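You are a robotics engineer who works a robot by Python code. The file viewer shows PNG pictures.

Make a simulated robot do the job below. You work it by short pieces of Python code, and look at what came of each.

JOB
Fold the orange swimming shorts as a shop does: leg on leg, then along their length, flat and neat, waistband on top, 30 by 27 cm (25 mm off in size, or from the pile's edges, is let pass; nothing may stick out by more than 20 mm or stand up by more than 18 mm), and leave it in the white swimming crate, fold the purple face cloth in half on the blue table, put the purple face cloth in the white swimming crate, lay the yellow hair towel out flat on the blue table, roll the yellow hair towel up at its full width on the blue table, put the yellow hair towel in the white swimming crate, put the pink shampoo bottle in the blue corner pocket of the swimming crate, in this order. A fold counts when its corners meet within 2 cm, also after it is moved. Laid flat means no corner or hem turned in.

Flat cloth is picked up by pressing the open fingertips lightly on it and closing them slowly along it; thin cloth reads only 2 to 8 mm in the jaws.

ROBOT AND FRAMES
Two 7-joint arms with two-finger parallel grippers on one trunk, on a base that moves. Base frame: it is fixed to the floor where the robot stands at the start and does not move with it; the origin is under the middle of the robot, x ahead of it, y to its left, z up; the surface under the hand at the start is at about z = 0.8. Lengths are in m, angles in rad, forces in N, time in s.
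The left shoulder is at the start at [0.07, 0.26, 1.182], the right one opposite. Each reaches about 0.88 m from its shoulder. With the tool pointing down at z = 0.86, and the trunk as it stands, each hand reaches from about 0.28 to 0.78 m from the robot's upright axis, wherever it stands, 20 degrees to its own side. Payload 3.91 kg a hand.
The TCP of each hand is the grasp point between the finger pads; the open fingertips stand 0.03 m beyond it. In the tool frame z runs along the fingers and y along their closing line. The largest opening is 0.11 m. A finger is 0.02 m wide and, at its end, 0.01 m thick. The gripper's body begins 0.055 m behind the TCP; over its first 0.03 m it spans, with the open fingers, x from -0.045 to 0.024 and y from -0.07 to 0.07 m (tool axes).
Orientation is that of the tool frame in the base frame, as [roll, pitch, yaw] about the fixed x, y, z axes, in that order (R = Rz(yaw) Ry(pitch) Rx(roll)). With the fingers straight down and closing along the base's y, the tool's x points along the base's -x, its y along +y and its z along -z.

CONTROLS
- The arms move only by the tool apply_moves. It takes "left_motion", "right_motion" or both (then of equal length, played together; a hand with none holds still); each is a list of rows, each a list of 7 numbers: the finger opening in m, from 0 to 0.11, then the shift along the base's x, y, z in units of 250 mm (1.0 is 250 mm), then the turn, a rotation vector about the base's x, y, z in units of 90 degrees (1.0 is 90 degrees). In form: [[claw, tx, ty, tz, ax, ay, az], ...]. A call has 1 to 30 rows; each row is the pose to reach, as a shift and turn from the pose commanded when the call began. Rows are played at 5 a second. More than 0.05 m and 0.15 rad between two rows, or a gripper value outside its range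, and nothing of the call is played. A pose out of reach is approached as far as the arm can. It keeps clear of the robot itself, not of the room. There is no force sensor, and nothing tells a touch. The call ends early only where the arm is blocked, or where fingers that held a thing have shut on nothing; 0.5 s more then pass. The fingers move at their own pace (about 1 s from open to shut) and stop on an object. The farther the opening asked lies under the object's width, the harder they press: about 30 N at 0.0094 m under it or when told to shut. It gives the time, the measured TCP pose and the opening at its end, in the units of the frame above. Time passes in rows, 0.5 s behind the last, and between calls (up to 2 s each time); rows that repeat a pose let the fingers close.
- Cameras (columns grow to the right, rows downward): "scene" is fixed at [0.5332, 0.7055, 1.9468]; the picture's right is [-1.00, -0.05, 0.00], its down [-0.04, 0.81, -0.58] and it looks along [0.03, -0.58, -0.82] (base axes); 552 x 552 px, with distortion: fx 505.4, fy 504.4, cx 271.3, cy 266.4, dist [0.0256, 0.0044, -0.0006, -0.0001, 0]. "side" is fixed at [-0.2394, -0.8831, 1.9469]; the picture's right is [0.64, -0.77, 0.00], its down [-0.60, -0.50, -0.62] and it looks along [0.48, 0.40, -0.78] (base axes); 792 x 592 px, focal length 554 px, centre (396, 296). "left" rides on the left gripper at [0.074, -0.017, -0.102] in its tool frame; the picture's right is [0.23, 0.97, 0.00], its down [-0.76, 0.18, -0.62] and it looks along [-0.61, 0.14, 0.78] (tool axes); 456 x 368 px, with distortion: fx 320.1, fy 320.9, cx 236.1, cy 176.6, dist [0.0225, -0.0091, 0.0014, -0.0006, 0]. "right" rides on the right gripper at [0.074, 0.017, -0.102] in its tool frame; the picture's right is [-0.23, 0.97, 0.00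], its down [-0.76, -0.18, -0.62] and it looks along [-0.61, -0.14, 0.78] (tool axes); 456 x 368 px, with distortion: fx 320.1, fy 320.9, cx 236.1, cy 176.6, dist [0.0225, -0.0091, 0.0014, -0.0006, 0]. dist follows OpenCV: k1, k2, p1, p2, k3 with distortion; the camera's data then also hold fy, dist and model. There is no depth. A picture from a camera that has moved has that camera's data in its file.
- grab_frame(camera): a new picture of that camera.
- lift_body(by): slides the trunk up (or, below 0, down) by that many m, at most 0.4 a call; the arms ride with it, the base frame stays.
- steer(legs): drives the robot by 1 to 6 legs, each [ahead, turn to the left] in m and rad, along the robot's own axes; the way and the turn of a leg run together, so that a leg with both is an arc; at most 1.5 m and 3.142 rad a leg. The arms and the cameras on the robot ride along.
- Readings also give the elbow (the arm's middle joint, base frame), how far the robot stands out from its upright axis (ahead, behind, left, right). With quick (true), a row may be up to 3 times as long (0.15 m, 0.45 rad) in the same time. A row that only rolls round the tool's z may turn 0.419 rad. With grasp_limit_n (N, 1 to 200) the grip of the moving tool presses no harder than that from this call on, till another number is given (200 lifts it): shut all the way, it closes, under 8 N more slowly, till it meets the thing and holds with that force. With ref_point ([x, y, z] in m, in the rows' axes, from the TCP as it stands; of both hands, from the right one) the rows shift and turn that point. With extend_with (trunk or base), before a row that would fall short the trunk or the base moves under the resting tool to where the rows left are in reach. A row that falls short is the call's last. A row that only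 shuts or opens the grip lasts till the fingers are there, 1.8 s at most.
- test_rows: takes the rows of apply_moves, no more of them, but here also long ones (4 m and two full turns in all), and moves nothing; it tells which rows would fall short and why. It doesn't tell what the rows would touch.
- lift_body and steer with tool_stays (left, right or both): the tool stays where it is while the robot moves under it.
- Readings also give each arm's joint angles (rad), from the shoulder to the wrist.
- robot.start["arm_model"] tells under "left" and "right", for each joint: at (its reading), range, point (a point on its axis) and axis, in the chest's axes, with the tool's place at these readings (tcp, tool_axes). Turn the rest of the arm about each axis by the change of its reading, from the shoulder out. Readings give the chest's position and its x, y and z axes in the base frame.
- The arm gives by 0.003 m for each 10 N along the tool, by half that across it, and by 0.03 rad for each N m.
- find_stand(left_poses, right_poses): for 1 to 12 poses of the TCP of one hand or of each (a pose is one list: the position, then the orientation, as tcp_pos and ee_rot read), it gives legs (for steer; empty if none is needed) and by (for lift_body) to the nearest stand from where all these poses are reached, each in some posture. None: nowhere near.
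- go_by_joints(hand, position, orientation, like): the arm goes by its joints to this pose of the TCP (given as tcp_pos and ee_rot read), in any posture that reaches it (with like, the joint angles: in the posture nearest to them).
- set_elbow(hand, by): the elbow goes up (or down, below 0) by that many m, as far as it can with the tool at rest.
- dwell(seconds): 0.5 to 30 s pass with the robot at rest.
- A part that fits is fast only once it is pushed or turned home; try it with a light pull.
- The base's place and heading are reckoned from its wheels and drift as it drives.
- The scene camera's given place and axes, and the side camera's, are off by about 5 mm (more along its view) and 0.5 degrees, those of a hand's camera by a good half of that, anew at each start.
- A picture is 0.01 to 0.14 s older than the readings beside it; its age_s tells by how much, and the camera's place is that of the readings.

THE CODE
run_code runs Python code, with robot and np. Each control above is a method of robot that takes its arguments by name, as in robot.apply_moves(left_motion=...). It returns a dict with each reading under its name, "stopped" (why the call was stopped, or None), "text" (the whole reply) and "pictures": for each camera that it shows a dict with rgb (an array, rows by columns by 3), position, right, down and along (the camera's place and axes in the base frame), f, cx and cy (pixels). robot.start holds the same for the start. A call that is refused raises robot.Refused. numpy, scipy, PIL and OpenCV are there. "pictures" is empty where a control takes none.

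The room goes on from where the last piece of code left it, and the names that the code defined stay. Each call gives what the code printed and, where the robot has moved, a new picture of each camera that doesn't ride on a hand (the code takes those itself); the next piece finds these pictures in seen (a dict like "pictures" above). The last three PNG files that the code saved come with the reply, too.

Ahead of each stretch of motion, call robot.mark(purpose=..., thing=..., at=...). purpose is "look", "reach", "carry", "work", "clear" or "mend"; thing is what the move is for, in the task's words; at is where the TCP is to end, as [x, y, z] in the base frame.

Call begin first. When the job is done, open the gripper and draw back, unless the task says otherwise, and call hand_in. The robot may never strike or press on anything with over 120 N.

Request:
begin()

```text
The code runs in /workdir/runs/start0.
t: 0.0
left_tcp_pos: [0.6082, 0.1322, 1.1765]
left_ee_rot: [-3.142, 0.0, 3.142]
left_width: 0.11
left_joint angles: [2.286, -0.017, -2.318, 1.049, -1.346, 0.976, 2.464]
left_elbow: [0.369, 0.2309, 1.413]
right_tcp_pos: [0.5227, -0.3831, 1.1634]
right_ee_rot: [-3.142, 0.0, -3.141]
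right_width: 0.11
right_joint angles: [2.505, 0.595, -2.426, 1.583, -1.354, 0.726, 2.307]
right_elbow: [0.282, -0.455, 1.429]
trunk travel left (down, up): [-0.692, 0.248]
robot x, y, heading: [-0.0006, -0.0025, -0.002]
stands out: [0.66, 0.28, 0.33, 0.54]
chest position: [0.0002, -0.0002, 1.1815]
chest axes: [[1.0, 0.0, -0.0002], [0.0, 1.0, 0.0002], [0.0002, -0.0002, 1.0]]
at 0 s; pictures: scene, side
```

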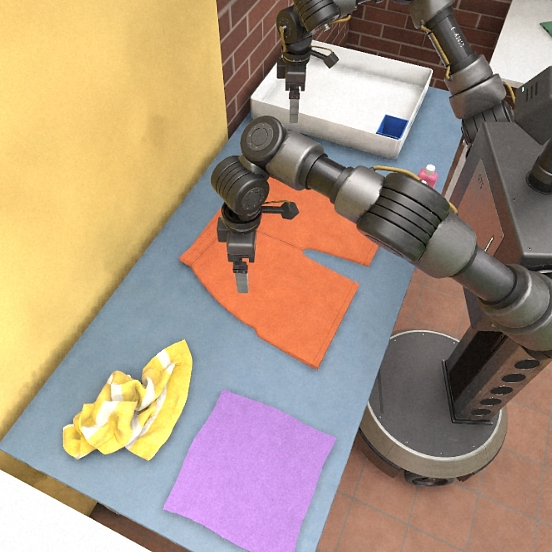

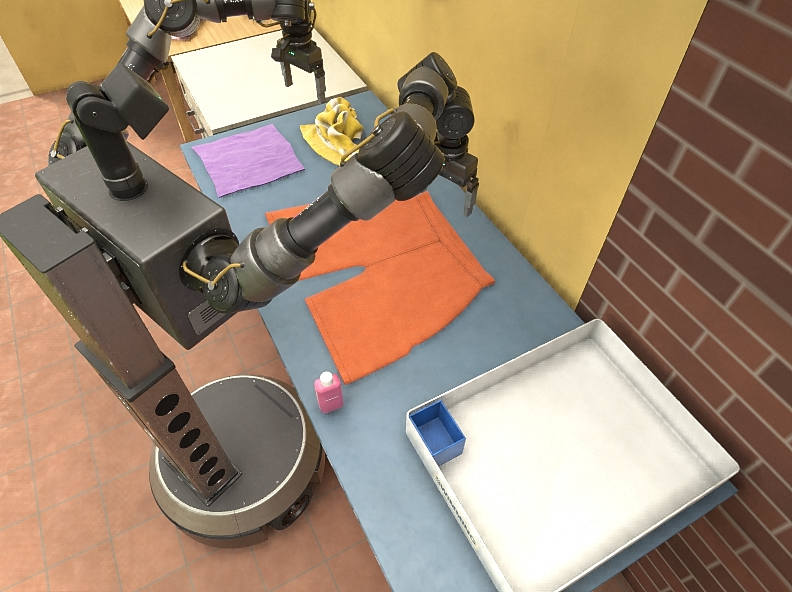

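```python
import numpy as np, cv2, json
from PIL import Image
s=robot.start
print(s.keys())
for k,v in s.items():
    if k not in('pictures','text'): print(k, v)
for c,p in s['pictures'].items():
    print(c,{k:v for k,v in p.items() if k!='rgb'})
P={}
for c in ['scene','side','left','right']:
    r=robot.grab_frame(camera=c)
    P[c]=r['pictures'][c]
    print(c,{k:v for k,v in P[c].items() if k!='rgb'})
Image.fromarray(np.hstack([P['left']['rgb'],P['right']['rgb']])).resize((1824,736),Image.LANCZOS).save('hands.png')
Image.fromarray(P['scene']['rgb']).resize((1380,1380),Image.LANCZOS).save('scene.png')
Image.fromarray(P['side']['rgb']).resize((1584,1184),Image.LANCZOS).save('side.png')
```

```text
dict_keys(['stopped', 'text', 't', 'left_tcp_pos', 'left_ee_rot', 'left_width', 'left_joint angles', 'left_elbow', 'right_tcp_pos', 'right_ee_rot', 'right_width', 'right_joint angles', 'right_elbow', 'trunk travel left (down, up)', 'robot x, y, heading', 'stands out', 'chest position', 'chest axes', 'pictures', 'arm_model'])
stopped None
t 0.0
left_tcp_pos [0.6082, 0.1322, 1.1765]
left_ee_rot [-3.142, 0.0, 3.142]
left_width 0.11
left_joint angles [2.286, -0.017, -2.318, 1.049, -1.346, 0.976, 2.464]
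left_elbow [0.369, 0.2309, 1.413]
right_tcp_pos [0.5227, -0.3831, 1.1634]
right_ee_rot [-3.142, 0.0, -3.141]
right_width 0.11
right_joint angles [2.505, 0.595, -2.426, 1.583, -1.354, 0.726, 2.307]
right_elbow [0.282, -0.455, 1.429]
trunk travel left (down, up) [-0.692, 0.248]
robot x, y, heading [-0.0006, -0.0025, -0.002]
stands out [0.66, 0.28, 0.33, 0.54]
chest position [0.0002, -0.0002, 1.1815]
chest axes [[1.0, 0.0, -0.0002], [0.0, 1.0, 0.0002], [0.0002, -0.0002, 1.0]]
arm_model {'left': {'at': [2.28568, -0.01728, -2.31797, 1.04842, -1.34617, 0.97581, 2.4651], 'range': [[-1.15192, 2.96706], [-0.40143, 2.56563], [-2.56563, 2.56563], [0.03491, 2.51327], [-1.46608, 1.46608], [-2.00713, 2.00713], [-3.00197, 3.00197]], 'point': [[0.0698, 0.188, 0.0001], [0.0698, 0.2603, 0.0], [0.1554, 0.2584, 0.0745], [0.3689, 0.2311, 0.232], [0.5576, 0.0924, 0.2287], [0.6076, 0.1326, 0.1853], [0.6076, 0.1326, 0.1303]], 'axis': [[0.0, -1.0, 0.0002], [-0.6557, 0.0001, 0.755], [-0.7549, 0.0172, -0.6556], [0.49, 0.6794, -0.5463], [-0.4366, -0.3511, -0.8283], [-0.6264, 0.7795, -0.0002], [-0.0003, 0.0, 1.0]], 'slides': [False, False, False, False, False, False, False], 'tcp': [0.6077, 0.1326, -0.0047], 'tool_axes': [[-1.0, -0.0005, -0.0003], [-0.0005, 1.0, 0.0], [0.0003, 0.0, -1.0]]}, 'right': {'at': [2.50367, 0.59428, -2.42583, 1.58249, -1.35368, 0.72571, 2.3075], 'range': [[-1.15192, 2.96706], [-0.40143, 2.56563], [-2.56563, 2.56563], [0.03491, 2.51327], [-1.46608, 1.46608], [-2.00713, 2.00713], [-3.00197, 3.00197]], 'point': [[0.0698, -0.1876, 0.0001], [0.0698, -0.26, 0.0001], [0.1257, -0.3235, 0.0757], [0.282, -0.4549, 0.2473], [0.4877, -0.3444, 0.2303], [0.5222, -0.3826, 0.1723], [0.5222, -0.3826, 0.1173]], 'axis': [[0.0, -1.0, 0.0002], [0.8035, -0.0001, -0.5953], [0.4932, -0.5599, 0.6658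], [-0.2757, 0.6253, 0.73], [0.5029, -0.5534, 0.6639], [0.7405, 0.672, -0.0008], [-0.0003, -0.0008, -1.0]], 'slides': [False, False, False, False, False, False, False], 'tcp': [0.5222, -0.3827, -0.0177], 'tool_axes': [[-1.0, -0.0003, 0.0003], [-0.0003, 1.0, -0.0008], [-0.0003, -0.0008, -1.0]]}}
scene {'position': array([0.5332, 0.7055, 1.9468]), 'right': array([-0.9988, -0.0483,  0.    ]), 'down': array([-0.0394,  0.815 , -0.5781]), 'along': array([ 0.0279, -0.5774, -0.816 ]), 'f': 505.4, 'cx': 271.3, 'cy': 266.4, 'fy': 504.4, 'dist': array([ 0.0256,  0.0044, -0.0006, -0.0001,  0.    ]), 'model': 'radial', 'age_s': 0.125}
right {'position': array([ 0.4495, -0.3666,  1.266 ]), 'right': array([ 2.266e-01,  9.740e-01, -9.000e-04]), 'down': array([ 0.7621, -0.1768,  0.6228]), 'along': array([ 0.6065, -0.1419, -0.7824]), 'f': 320.1, 'cx': 236.1, 'cy': 176.6, 'fy': 320.9, 'dist': array([ 0.0225, -0.0091,  0.0014, -0.0006,  0.    ]), 'model': 'radial', 'age_s': 0.13}
left {'position': array([0.5349, 0.1148, 1.2793]), 'right': array([-2.279e-01,  9.736e-01,  1.000e-04]), 'down': array([0.7617, 0.1782, 0.6229]), 'along': array([ 0.6065,  0.1421, -0.7823]), 'f': 320.1, 'cx': 236.1, 'cy': 176.6, 'fy': 320.9, 'dist': array([ 0.0225, -0.0091,  0.0014, -0.0006,  0.    ]), 'model': 'radial', 'age_s': 0.103}
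side {'position': array([-0.2394, -0.8831,  1.9469]), 'right': array([ 0.6431, -0.7658,  0.    ]), 'down': array([-0.5997, -0.5036, -0.6219]), 'along': array([ 0.4762,  0.3999, -0.7831]), 'f': 554.3, 'cx': 396.0, 'cy': 296.0, 'age_s': 0.124}
scene {'position': array([0.5332, 0.7055, 1.9468]), 'right': array([-0.9988, -0.0483,  0.    ]), 'down': array([-0.0394,  0.815 , -0.5781]), 'along': array([ 0.0279, -0.5774, -0.816 ]), 'f': 505.4, 'cx': 271.3, 'cy': 266.4, 'fy': 504.4, 'dist': array([ 0.0256,  0.0044, -0.0006, -0.0001,  0.    ]), 'model': 'radial', 'age_s': 0.125}
side {'position': array([-0.2394, -0.8831,  1.9469]), 'right': array([ 0.6431, -0.7658,  0.    ]), 'down': array([-0.5997, -0.5036, -0.6219]), 'along': array([ 0.4762,  0.3999, -0.7831]), 'f': 554.3, 'cx': 396.0, 'cy': 296.0, 'age_s': 0.124}
left {'position': array([0.5349, 0.1148, 1.2793]), 'right': array([-2.279e-01,  9.736e-01,  1.000e-04]), 'down': array([0.7617, 0.1782, 0.6229]), 'along': array([ 0.6065,  0.1421, -0.7823]), 'f': 320.1, 'cx': 236.1, 'cy': 176.6, 'fy': 320.9, 'dist': array([ 0.0225, -0.0091,  0.0014, -0.0006,  0.    ]), 'model': 'radial', 'age_s': 0.103}
right {'position': array([ 0.4495, -0.3666,  1.266 ]), 'right': array([ 2.266e-01,  9.740e-01, -9.000e-04]), 'down': array([ 0.7621, -0.1768,  0.6228]), 'along': array([ 0.6065, -0.1419, -0.7824]), 'f': 320.1, 'cx': 236.1, 'cy': 176.6, 'fy': 320.9, 'dist': array([ 0.0225, -0.0091,  0.0014, -0.0006,  0.    ]), 'model': 'radial', 'age_s': 0.13}
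at 0 s; pictures: hands.png, scene.png, side.png
```

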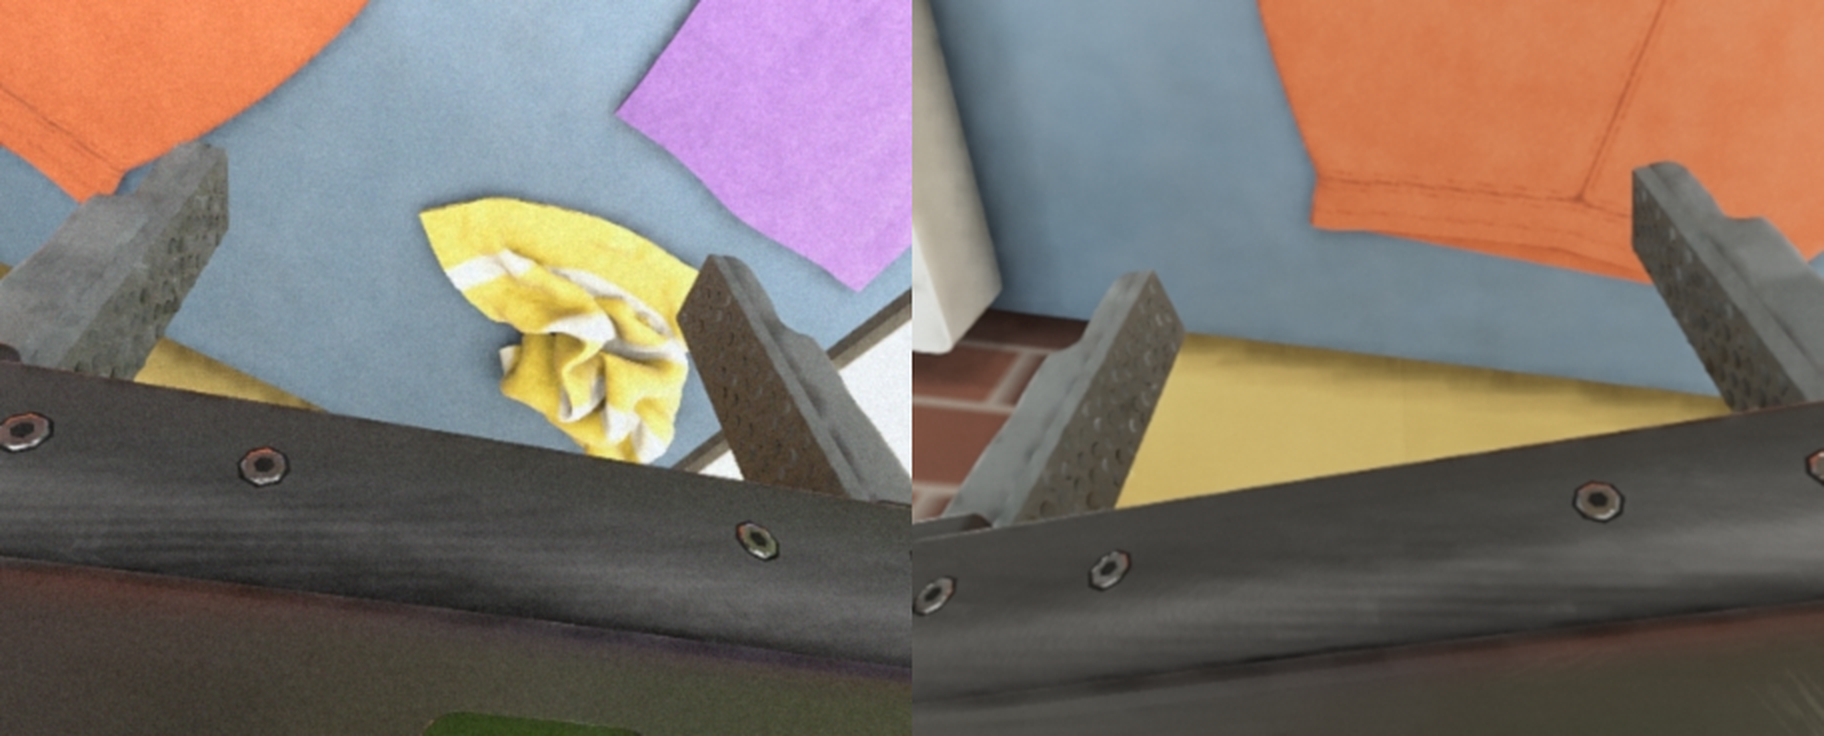

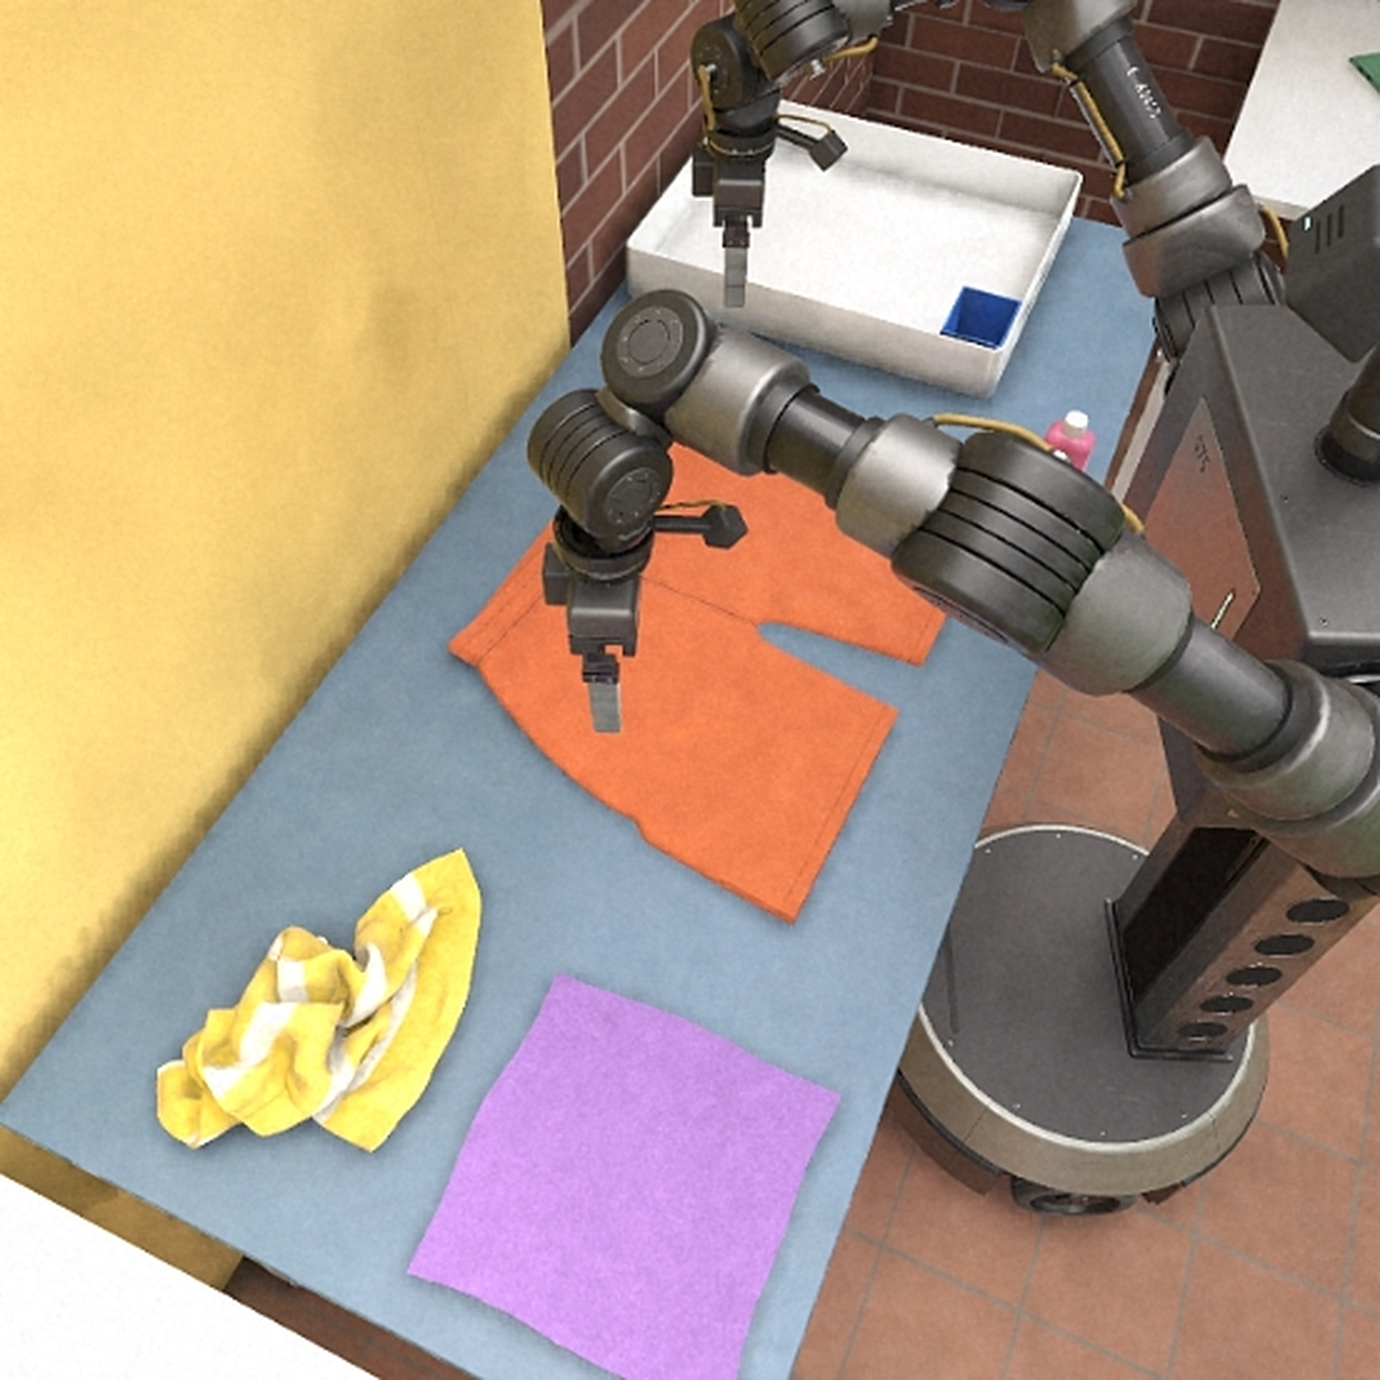

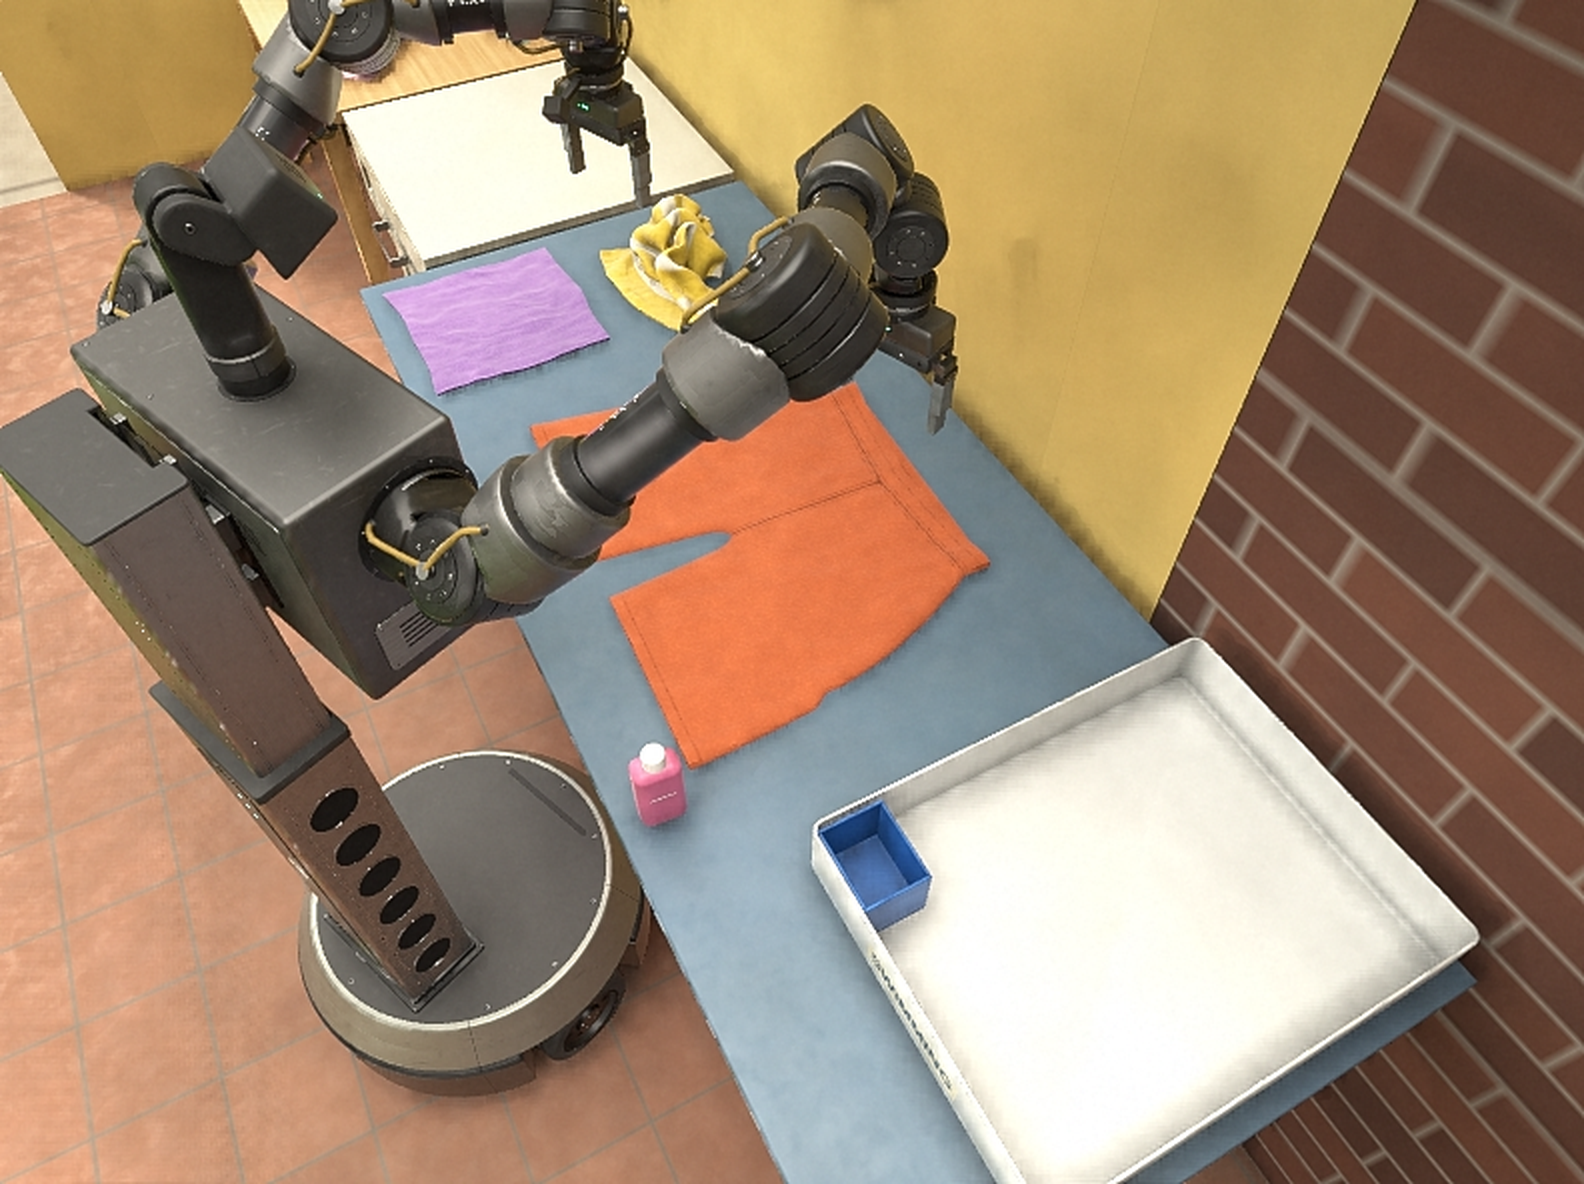

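```python
from scipy.spatial.transform import Rotation as Rot
def camK(p):
    K=np.array([[p['f'],0,p['cx']],[0,p.get('fy',p['f']),p['cy']],[0,0,1.]])
    d=np.array(p.get('dist',np.zeros(5)),float)
    R=np.array([p['right'],p['down'],p['along']],float)
    return K,d,R,np.array(p['position'],float)
def proj(p,X):
    K,d,R,c=camK(p)
    X=np.asarray(X,float); sh=X.shape[:-1]
    Y=(X.reshape(-1,3)-c)@R.T
    x=Y[:,0]/Y[:,2]; y=Y[:,1]/Y[:,2]
    r2=x*x+y*y
    k=1+d[0]*r2+d[1]*r2**2+d[4]*r2**3
    xd=x*k+2*d[2]*x*y+d[3]*(r2+2*x*x); yd=y*k+d[2]*(r2+2*y*y)+2*d[3]*x*y
    uv=np.stack([K[0,0]*xd+K[0,2],K[1,1]*yd+K[1,2]],-1)
    uv[(Y[:,2]<=0.01)|(r2>3)]=-1000
    return uv.reshape(sh+(2,))
def ray(p,uv):
    K,d,R,c=camK(p)
    n=cv2.undistortPoints(np.array(uv,float).reshape(-1,1,2),K,d).reshape(-1,2)
    v=np.c_[n,np.ones(len(n))]@R
    return c,v/np.linalg.norm(v,axis=1,keepdims=True)
def back(p,uv,z):
    c,v=ray(p,uv)
    t=(z-c[2])/v[:,2]
    o=c+v*t[:,None]
    return o[0] if np.ndim(uv)==1 else o
def tri(*obs):
    A=np.zeros((3,3));b=np.zeros(3);rs=[]
    for p,uv in obs:
        c,v=ray(p,uv);v=v[0];M=np.eye(3)-np.outer(v,v);A+=M;b+=M@c;rs.append((c,M))
    X=np.linalg.solve(A,b)
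    return X,[float(np.linalg.norm(M@(X-c))) for c,M in rs]
def ortho(p,x0,x1,y0,y1,z=0.8,res=0.001,grid=0.05,lab=True):
    # up = +x, left = +y
    xs=np.arange(x1,x0,-res); ys=np.arange(y1,y0,-res)
    X,Y=np.meshgrid(xs,ys,indexing='ij')
    uv=proj(p,np.stack([X,Y,np.full_like(X,z)],-1)).astype(np.float32)
    im=cv2.remap(np.ascontiguousarray(p['rgb']),uv[...,0],uv[...,1],cv2.INTER_CUBIC)
    if grid:
        ov=im.copy()
        for x in np.arange(np.ceil(x0/grid)*grid,x1,grid):
            r=int(round((x1-x)/res)); cv2.line(ov,(0,r),(im.shape[1],r),(0,0,0),1)
        for y in np.arange(np.ceil(y0/grid)*grid,y1,grid):
            c=int(round((y1-y)/res)); cv2.line(ov,(c,0),(c,im.shape[0]),(0,0,0),1)
        im=cv2.addWeighted(ov,0.25,im,0.75,0)
        if lab:
            for x in np.arange(np.ceil(x0/grid)*grid,x1,grid):
                r=int(round((x1-x)/res)); cv2.putText(im,'%.2f'%x,(2,r-2),0,0.4,(0,0,160),1)
            for y in np.arange(np.ceil(y0/grid)*grid,y1,grid):
                c=int(round((y1-y)/res)); cv2.putText(im,'%.2f'%y,(c+2,12),0,0.35,(0,0,160),1)
    return im
def save(im,n): Image.fromarray(im).save(n)
def crop(p,u0,v0,u1,v1,s=4):
    return cv2.resize(np.ascontiguousarray(p['rgb'][v0:v1,u0:u1]),None,fx=s,fy=s,interpolation=cv2.INTER_CUBIC)
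save(ortho(P['scene'],0.0,1.0,-1.2,0.9,res=0.0012),'o1.png')
save(ortho(P['side'],0.0,1.0,-1.2,0.9,res=0.0012),'o2.png')
def f25(u,v): return [(u+.5)/2.5-.5,(v+.5)/2.5-.5]
def f2(u,v): return [(u+.5)/2-.5,(v+.5)/2-.5]
for n,a,b in [('purple nr',f25(839,1097),f2(438,393)),('purple fr',f25(558,974),f2(609,339)),('purple fl',f25(409,1273),f2(545,248)),('hem L out',f25(795,921),f2(532,427)),('hem R in',f25(923,665),f2(611,600)),('crotch',f25(757,626),f2(732,536)),('towel c',f25(372,1151),f2(600,253)),('cap',f25(1076,417),f2(653,752)),('crate fl',f25(627,243),f2(1198,638)),('table fl',f25(0,1122),f2(738,181))]:
    print(n,tri((P['scene'],a),(P['side'],b)))
```

```text
purple nr (array([0.40510259, 0.36273413, 0.8087821 ]), [0.0029724079688691505, 0.0029724079688690026])
purple fr (array([0.66660816, 0.25999607, 0.80504059]), [0.0026955777690594123, 0.002695577769059515])
purple fl (array([0.76291479, 0.52049716, 0.808607  ]), [0.0007067919623883384, 0.0007067919623885419])
hem L out (array([0.44495511, 0.19636873, 0.80906701]), [0.0009328386403899398, 0.0009328386403900494])
hem R in (array([ 0.29868122, -0.12199897,  0.79735301]), [0.0025556914568724246, 0.002555691456872532])
crotch (array([ 0.48462853, -0.16827077,  0.79682999]), [0.002029638838322768, 0.0020296388383227106])
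towel c (array([0.8092157 , 0.42887515, 0.81520019]), [0.0015944389770739373, 0.0015944389770738976])
cap (array([ 0.12641482, -0.38845337,  0.92514951]), [0.004275896060613937, 0.004275896060613836])
crate fl (array([ 0.67287285, -0.75231742,  0.87557515]), [0.001897596751128779, 0.0018975967511287084])
table fl (array([1.14462214, 0.4131334 , 0.80044768]), [0.0007313132403779637, 0.0007313132403776911])
at 0 s; pictures: o1.png, o2.png
```

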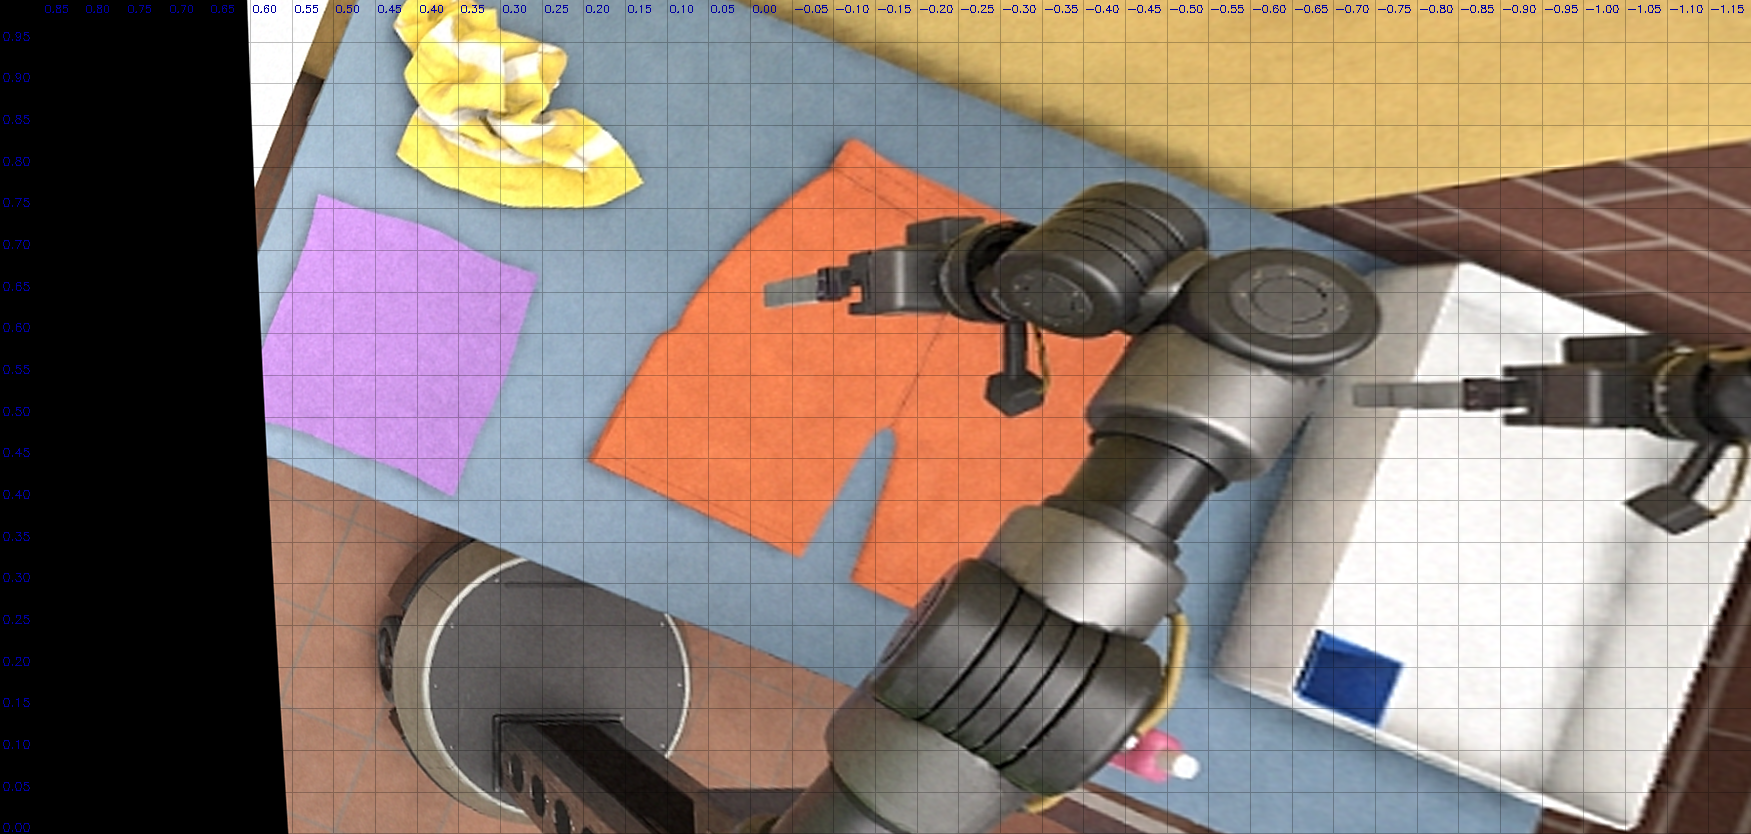

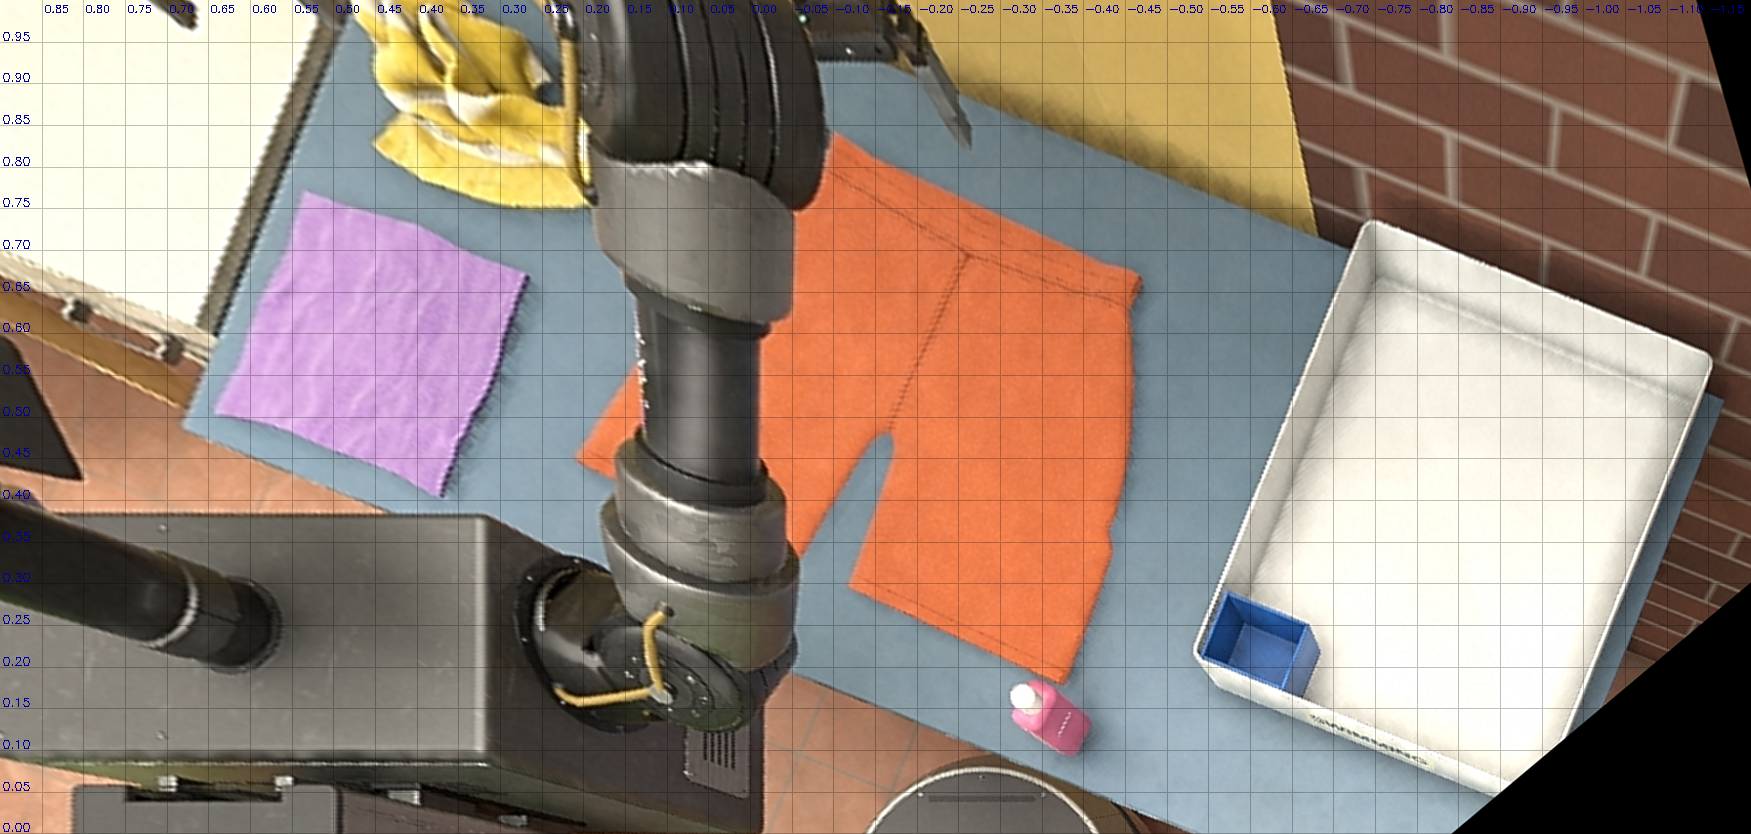

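```python
def orthoF(p,u0,u1,v0,v1,th,z=0.8,res=0.001,grid=0.05,org=(0,0)):
    us=np.arange(u1,u0,-res); vs=np.arange(v1,v0,-res)
    U,V=np.meshgrid(us,vs,indexing='ij')
    X=org[0]+U*np.cos(th)-V*np.sin(th); Y=org[1]+U*np.sin(th)+V*np.cos(th)
    uv=proj(p,np.stack([X,Y,np.full_like(X,z)],-1)).astype(np.float32)
    im=cv2.remap(np.ascontiguousarray(p['rgb']),uv[...,0],uv[...,1],cv2.INTER_CUBIC)
    if grid:
        ov=im.copy()
        gu=np.arange(np.ceil(u0/grid)*grid,u1,grid); gv=np.arange(np.ceil(v0/grid)*grid,v1,grid)
        for x in gu:
            r=int(round((u1-x)/res)); cv2.line(ov,(0,r),(im.shape[1],r),(0,0,0),1)
        for y in gv:
            c=int(round((v1-y)/res)); cv2.line(ov,(c,0),(c,im.shape[0]),(0,0,0),1)
        im=cv2.addWeighted(ov,0.22,im,0.78,0)
        for x in gu:
            r=int(round((u1-x)/res)); cv2.putText(im,'%.2f'%x,(2,r-2),0,0.4,(0,0,160),1)
        for y in gv:
            c=int(round((v1-y)/res)); cv2.putText(im,'%.2f'%y,(c+2,12),0,0.35,(0,0,160),1)
    return im
th=np.radians(-25)
ims=[orthoF(P[c],0.25,0.9,-0.35,0.45,th,z=0.805,res=0.001) for c in ['scene','side','left','right']]
save(np.vstack([np.hstack(ims[:2]),np.hstack(ims[2:])]),'o1.png')
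save(crop(P['side'],280,170,520,420,5),'c1.png')
save(crop(P['scene'],160,150,400,390,5),'c2.png')
```

```text
at 0 s; pictures: o1.png, c1.png, c2.png
```

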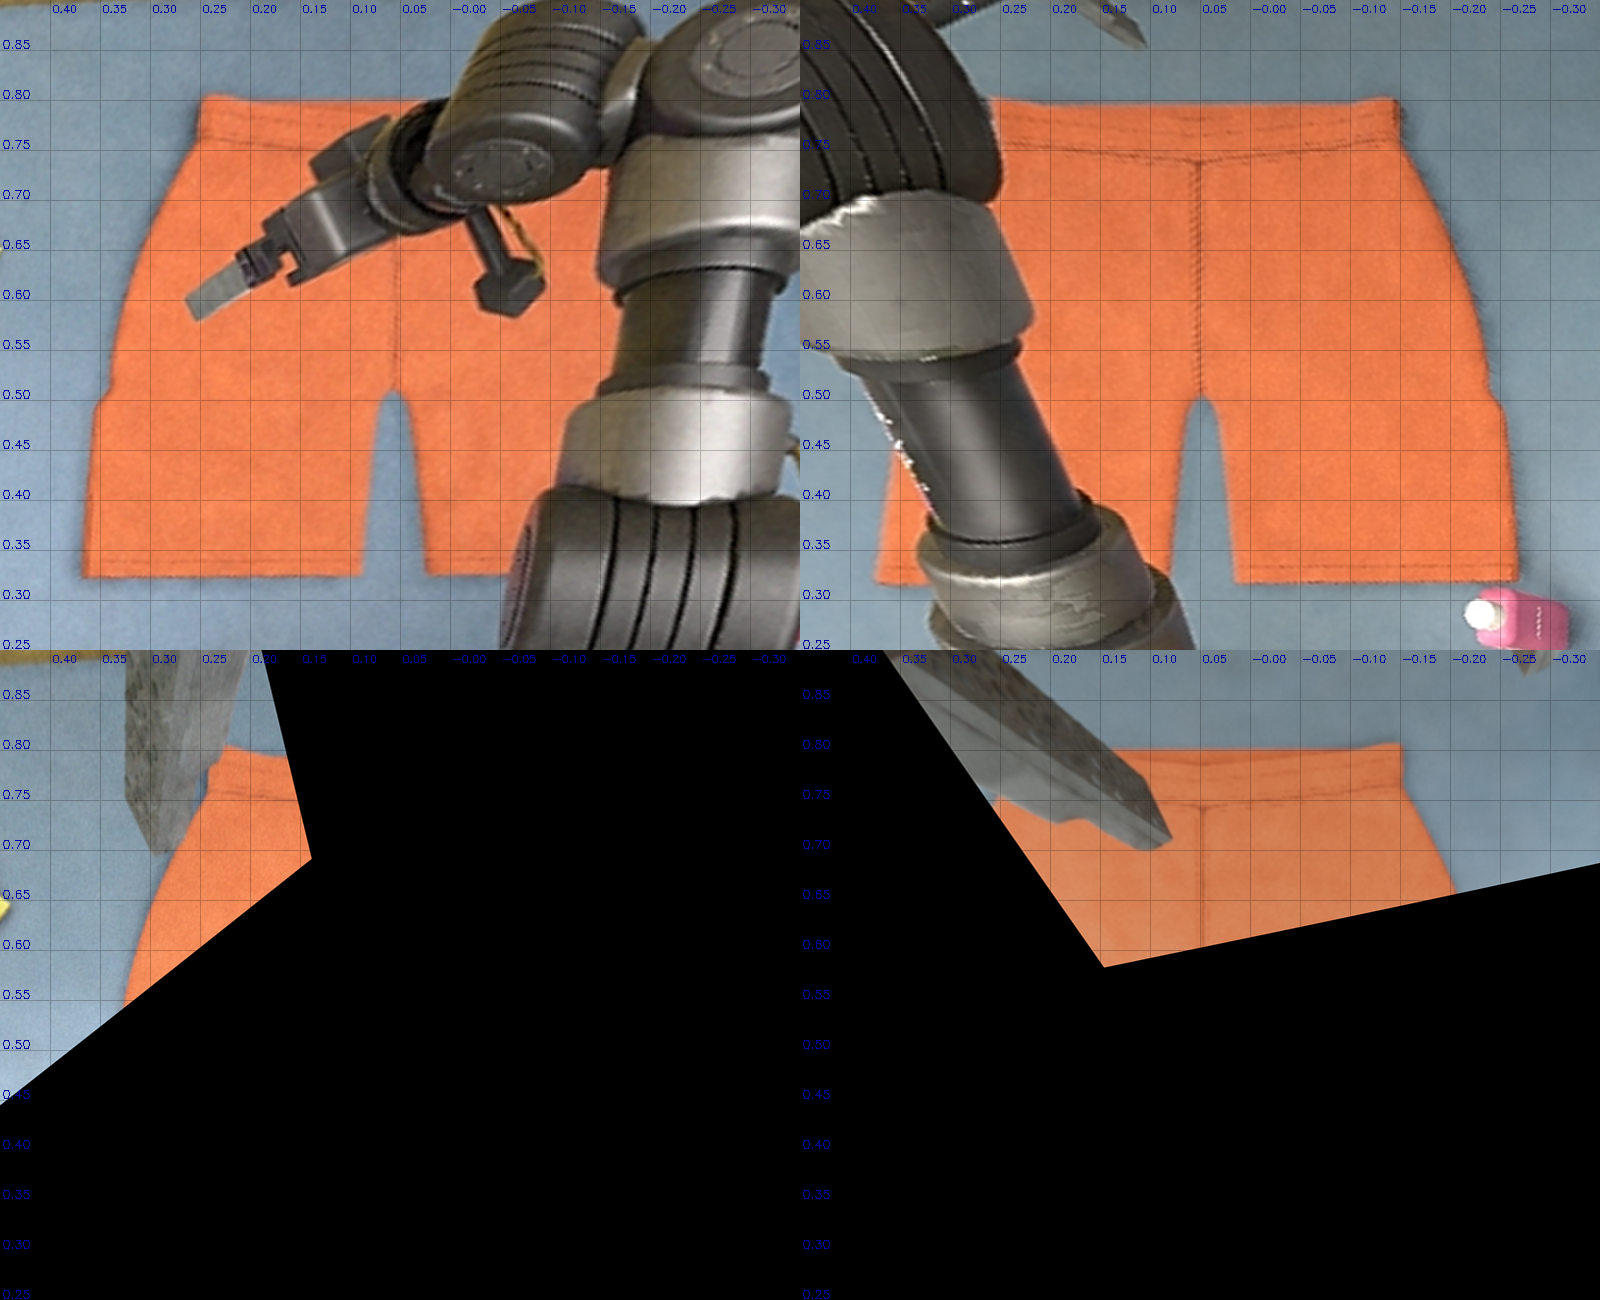

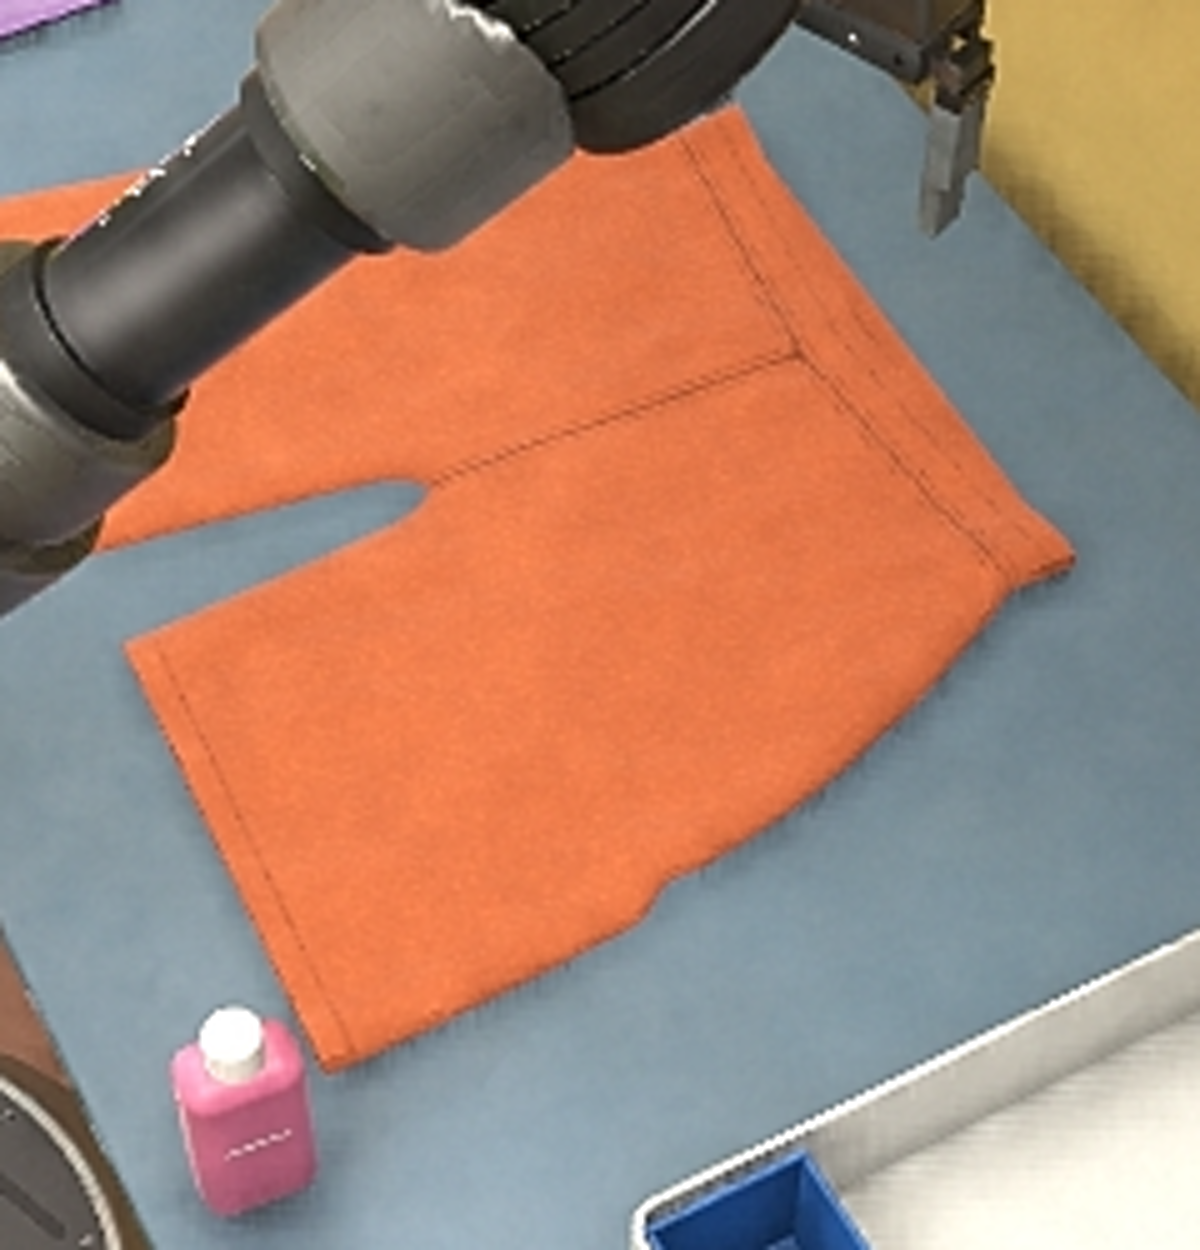

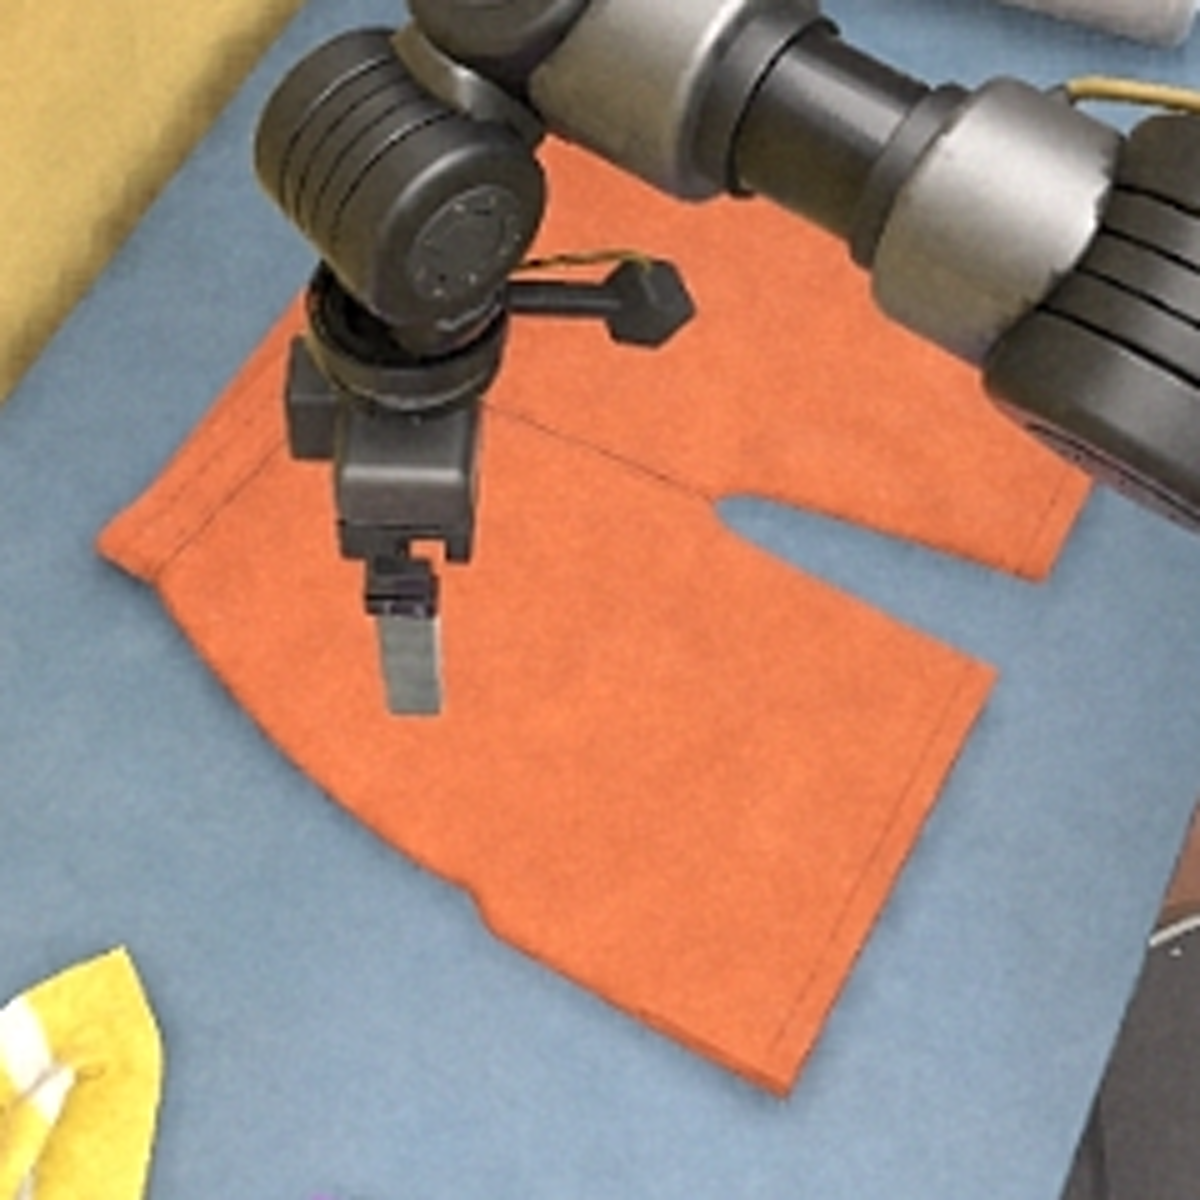

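```python
import time
from scipy.optimize import least_squares
AM=robot.start['arm_model']
def fk(h,q,full=False):
    m=AM[h]; R=np.eye(3); t=np.zeros(3); pts=[]
    for i in range(7):
        p=np.array(m['point'][i]); a=np.array(m['axis'][i],float); a/=np.linalg.norm(a)
        pts.append(R@p+t)
        Ri=Rot.from_rotvec(a*(q[i]-m['at'][i])).as_matrix()
        t=R@(p-Ri@p)+t; R=R@Ri
    T=R@np.array(m['tcp'])+t; A=R@np.array(m['tool_axes']).T
    return (T,A,np.array(pts)) if full else (T,A)
def Rz(a): return Rot.from_euler('z',a).as_matrix()
def ik(h,pos,R,base=(0,0,0),cz=1.1815,q0=None,w=0.003):
    B=Rz(base[2]); p=B.T@(np.array(pos)-np.array([base[0],base[1],cz])); Rl=B.T@R
    rg=np.array(AM[h]['range']); q0=np.array(AM[h]['at'] if q0 is None else q0); q0=np.clip(q0,rg[:,0]+0.021,rg[:,1]-0.021)
    def f(q):
        T,A=fk(h,q); return np.r_[T-p,0.2*Rot.from_matrix(A@Rl.T).as_rotvec(),w*(q-q0)]
    r=least_squares(f,q0,bounds=(rg[:,0]+0.02,rg[:,1]-0.02),max_nfev=60)
    return r.x,np.linalg.norm(r.fun[:3]),np.linalg.norm(r.fun[3:6])/0.2
R0=np.diag([-1.,1,-1])
def tool(yaw,lean=0,lean_dir=0):
    # yaw (deg) of the hand about z; then the wrist leans by `lean` deg toward the azimuth lean_dir (deg)
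    d=np.radians(lean_dir); ax=np.array([-np.sin(d),np.cos(d),0])
    return Rot.from_rotvec(ax*np.radians(lean)).as_matrix()@Rz(np.radians(yaw))@R0
def S(u,v,z=0.8,th=np.radians(-25)): return np.array([u*np.cos(th)-v*np.sin(th),u*np.sin(th)+v*np.cos(th),z])
# table edges
e=back(P['side'],[f2(361,291),f2(780,1180)],0.8); print(e, np.degrees(np.arctan2(*(e[0]-e[1])[:2])))
e=back(P['scene'],[f25(790,1378),f25(1152,345)],0.8); print(e, np.degrees(np.arctan2(*(e[0]-e[1])[:2])))
TH=np.radians(-21.6)
def T(a,b,z=0.8): return S(a,b,z,TH)
def toT(X):
    X=np.asarray(X,float); return np.stack([X[...,0]*np.cos(TH)+X[...,1]*np.sin(TH),-X[...,0]*np.sin(TH)+X[...,1]*np.cos(TH),X[...,2]],-1)
for n,a,b in [('crate nl',f25(1003,349),f2(814,828)),('crate fl',f25(627,243),f2(1198,638)),('pocket far-right',f25(964,287),f2(931,876)),('pocket near-right',f25(1021,295),f2(865,912)),('pocket far-left',f25(942,334),f2(882,801)),('table nr',None,None)]:
    if a: 
        X,r=tri((P['scene'],a),(P['side'],b)); print(n,X.round(3),toT(X).round(3),np.round(r,4))
print('crate fr',toT(back(P['side'],f2(1478,940),0.876)),'nr',toT(back(P['scene'],f25(1081,175),0.876)))
print('table fr',toT(back(P['side'],f2(1475,983),0.8)),'nl',toT(back(P['side'],f2(361,291),0.8)))
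print('counter',toT(back(P['scene'],[f25(1226,165),f25(1278,0),f25(1305,208)],0.9)))
ims=[orthoF(P[c],-1.0,1.0,-1.4,1.2,TH,z=0.0,res=0.003,grid=0.2) for c in ['scene','side']]
save(np.hstack(ims),'o1.png')
save(crop(P['scene'],380,0,552,220,6),'c1.png')
save(crop(P['side'],120,30,300,220,6),'c2.png')
```

```text
[[ 0.48722962  0.67657343  0.8       ]
 [-0.08361189 -0.73708968  0.8       ]] 21.9890078353599
[[ 0.45144908  0.57930251  0.8       ]
 [-0.03892803 -0.66862113  0.8       ]] 21.452564727810667
crate nl [ 0.185 -0.559  0.878] [ 0.378 -0.452  0.878] [0.0022 0.0022]
crate fl [ 0.673 -0.752  0.876] [ 0.903 -0.452  0.876] [0.0019 0.0019]
pocket far-right [ 0.223 -0.684  0.873] [ 0.459 -0.554  0.873] [0.0025 0.0025]
pocket near-right [ 0.149 -0.659  0.88 ] [ 0.381 -0.557  0.88 ] [0.0062 0.0062]
pocket far-left [ 0.258 -0.593  0.871] [ 0.458 -0.456  0.871] [0.0013 0.0013]
crate fr [ 0.89407098 -0.86842093  0.876     ] nr [ 0.3825203  -0.85576614  0.876     ]
table fr [ 0.91059544 -0.89568996  0.8       ] nl [0.20395135 0.80842325 0.8       ]
counter [[ 0.20130785 -0.92064353  0.9       ]
 [ 0.21177884 -1.39847872  0.9       ]
 [ 0.08617383 -0.86325501  0.9       ]]
at 0 s; pictures: o1.png, c1.png, c2.png
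```

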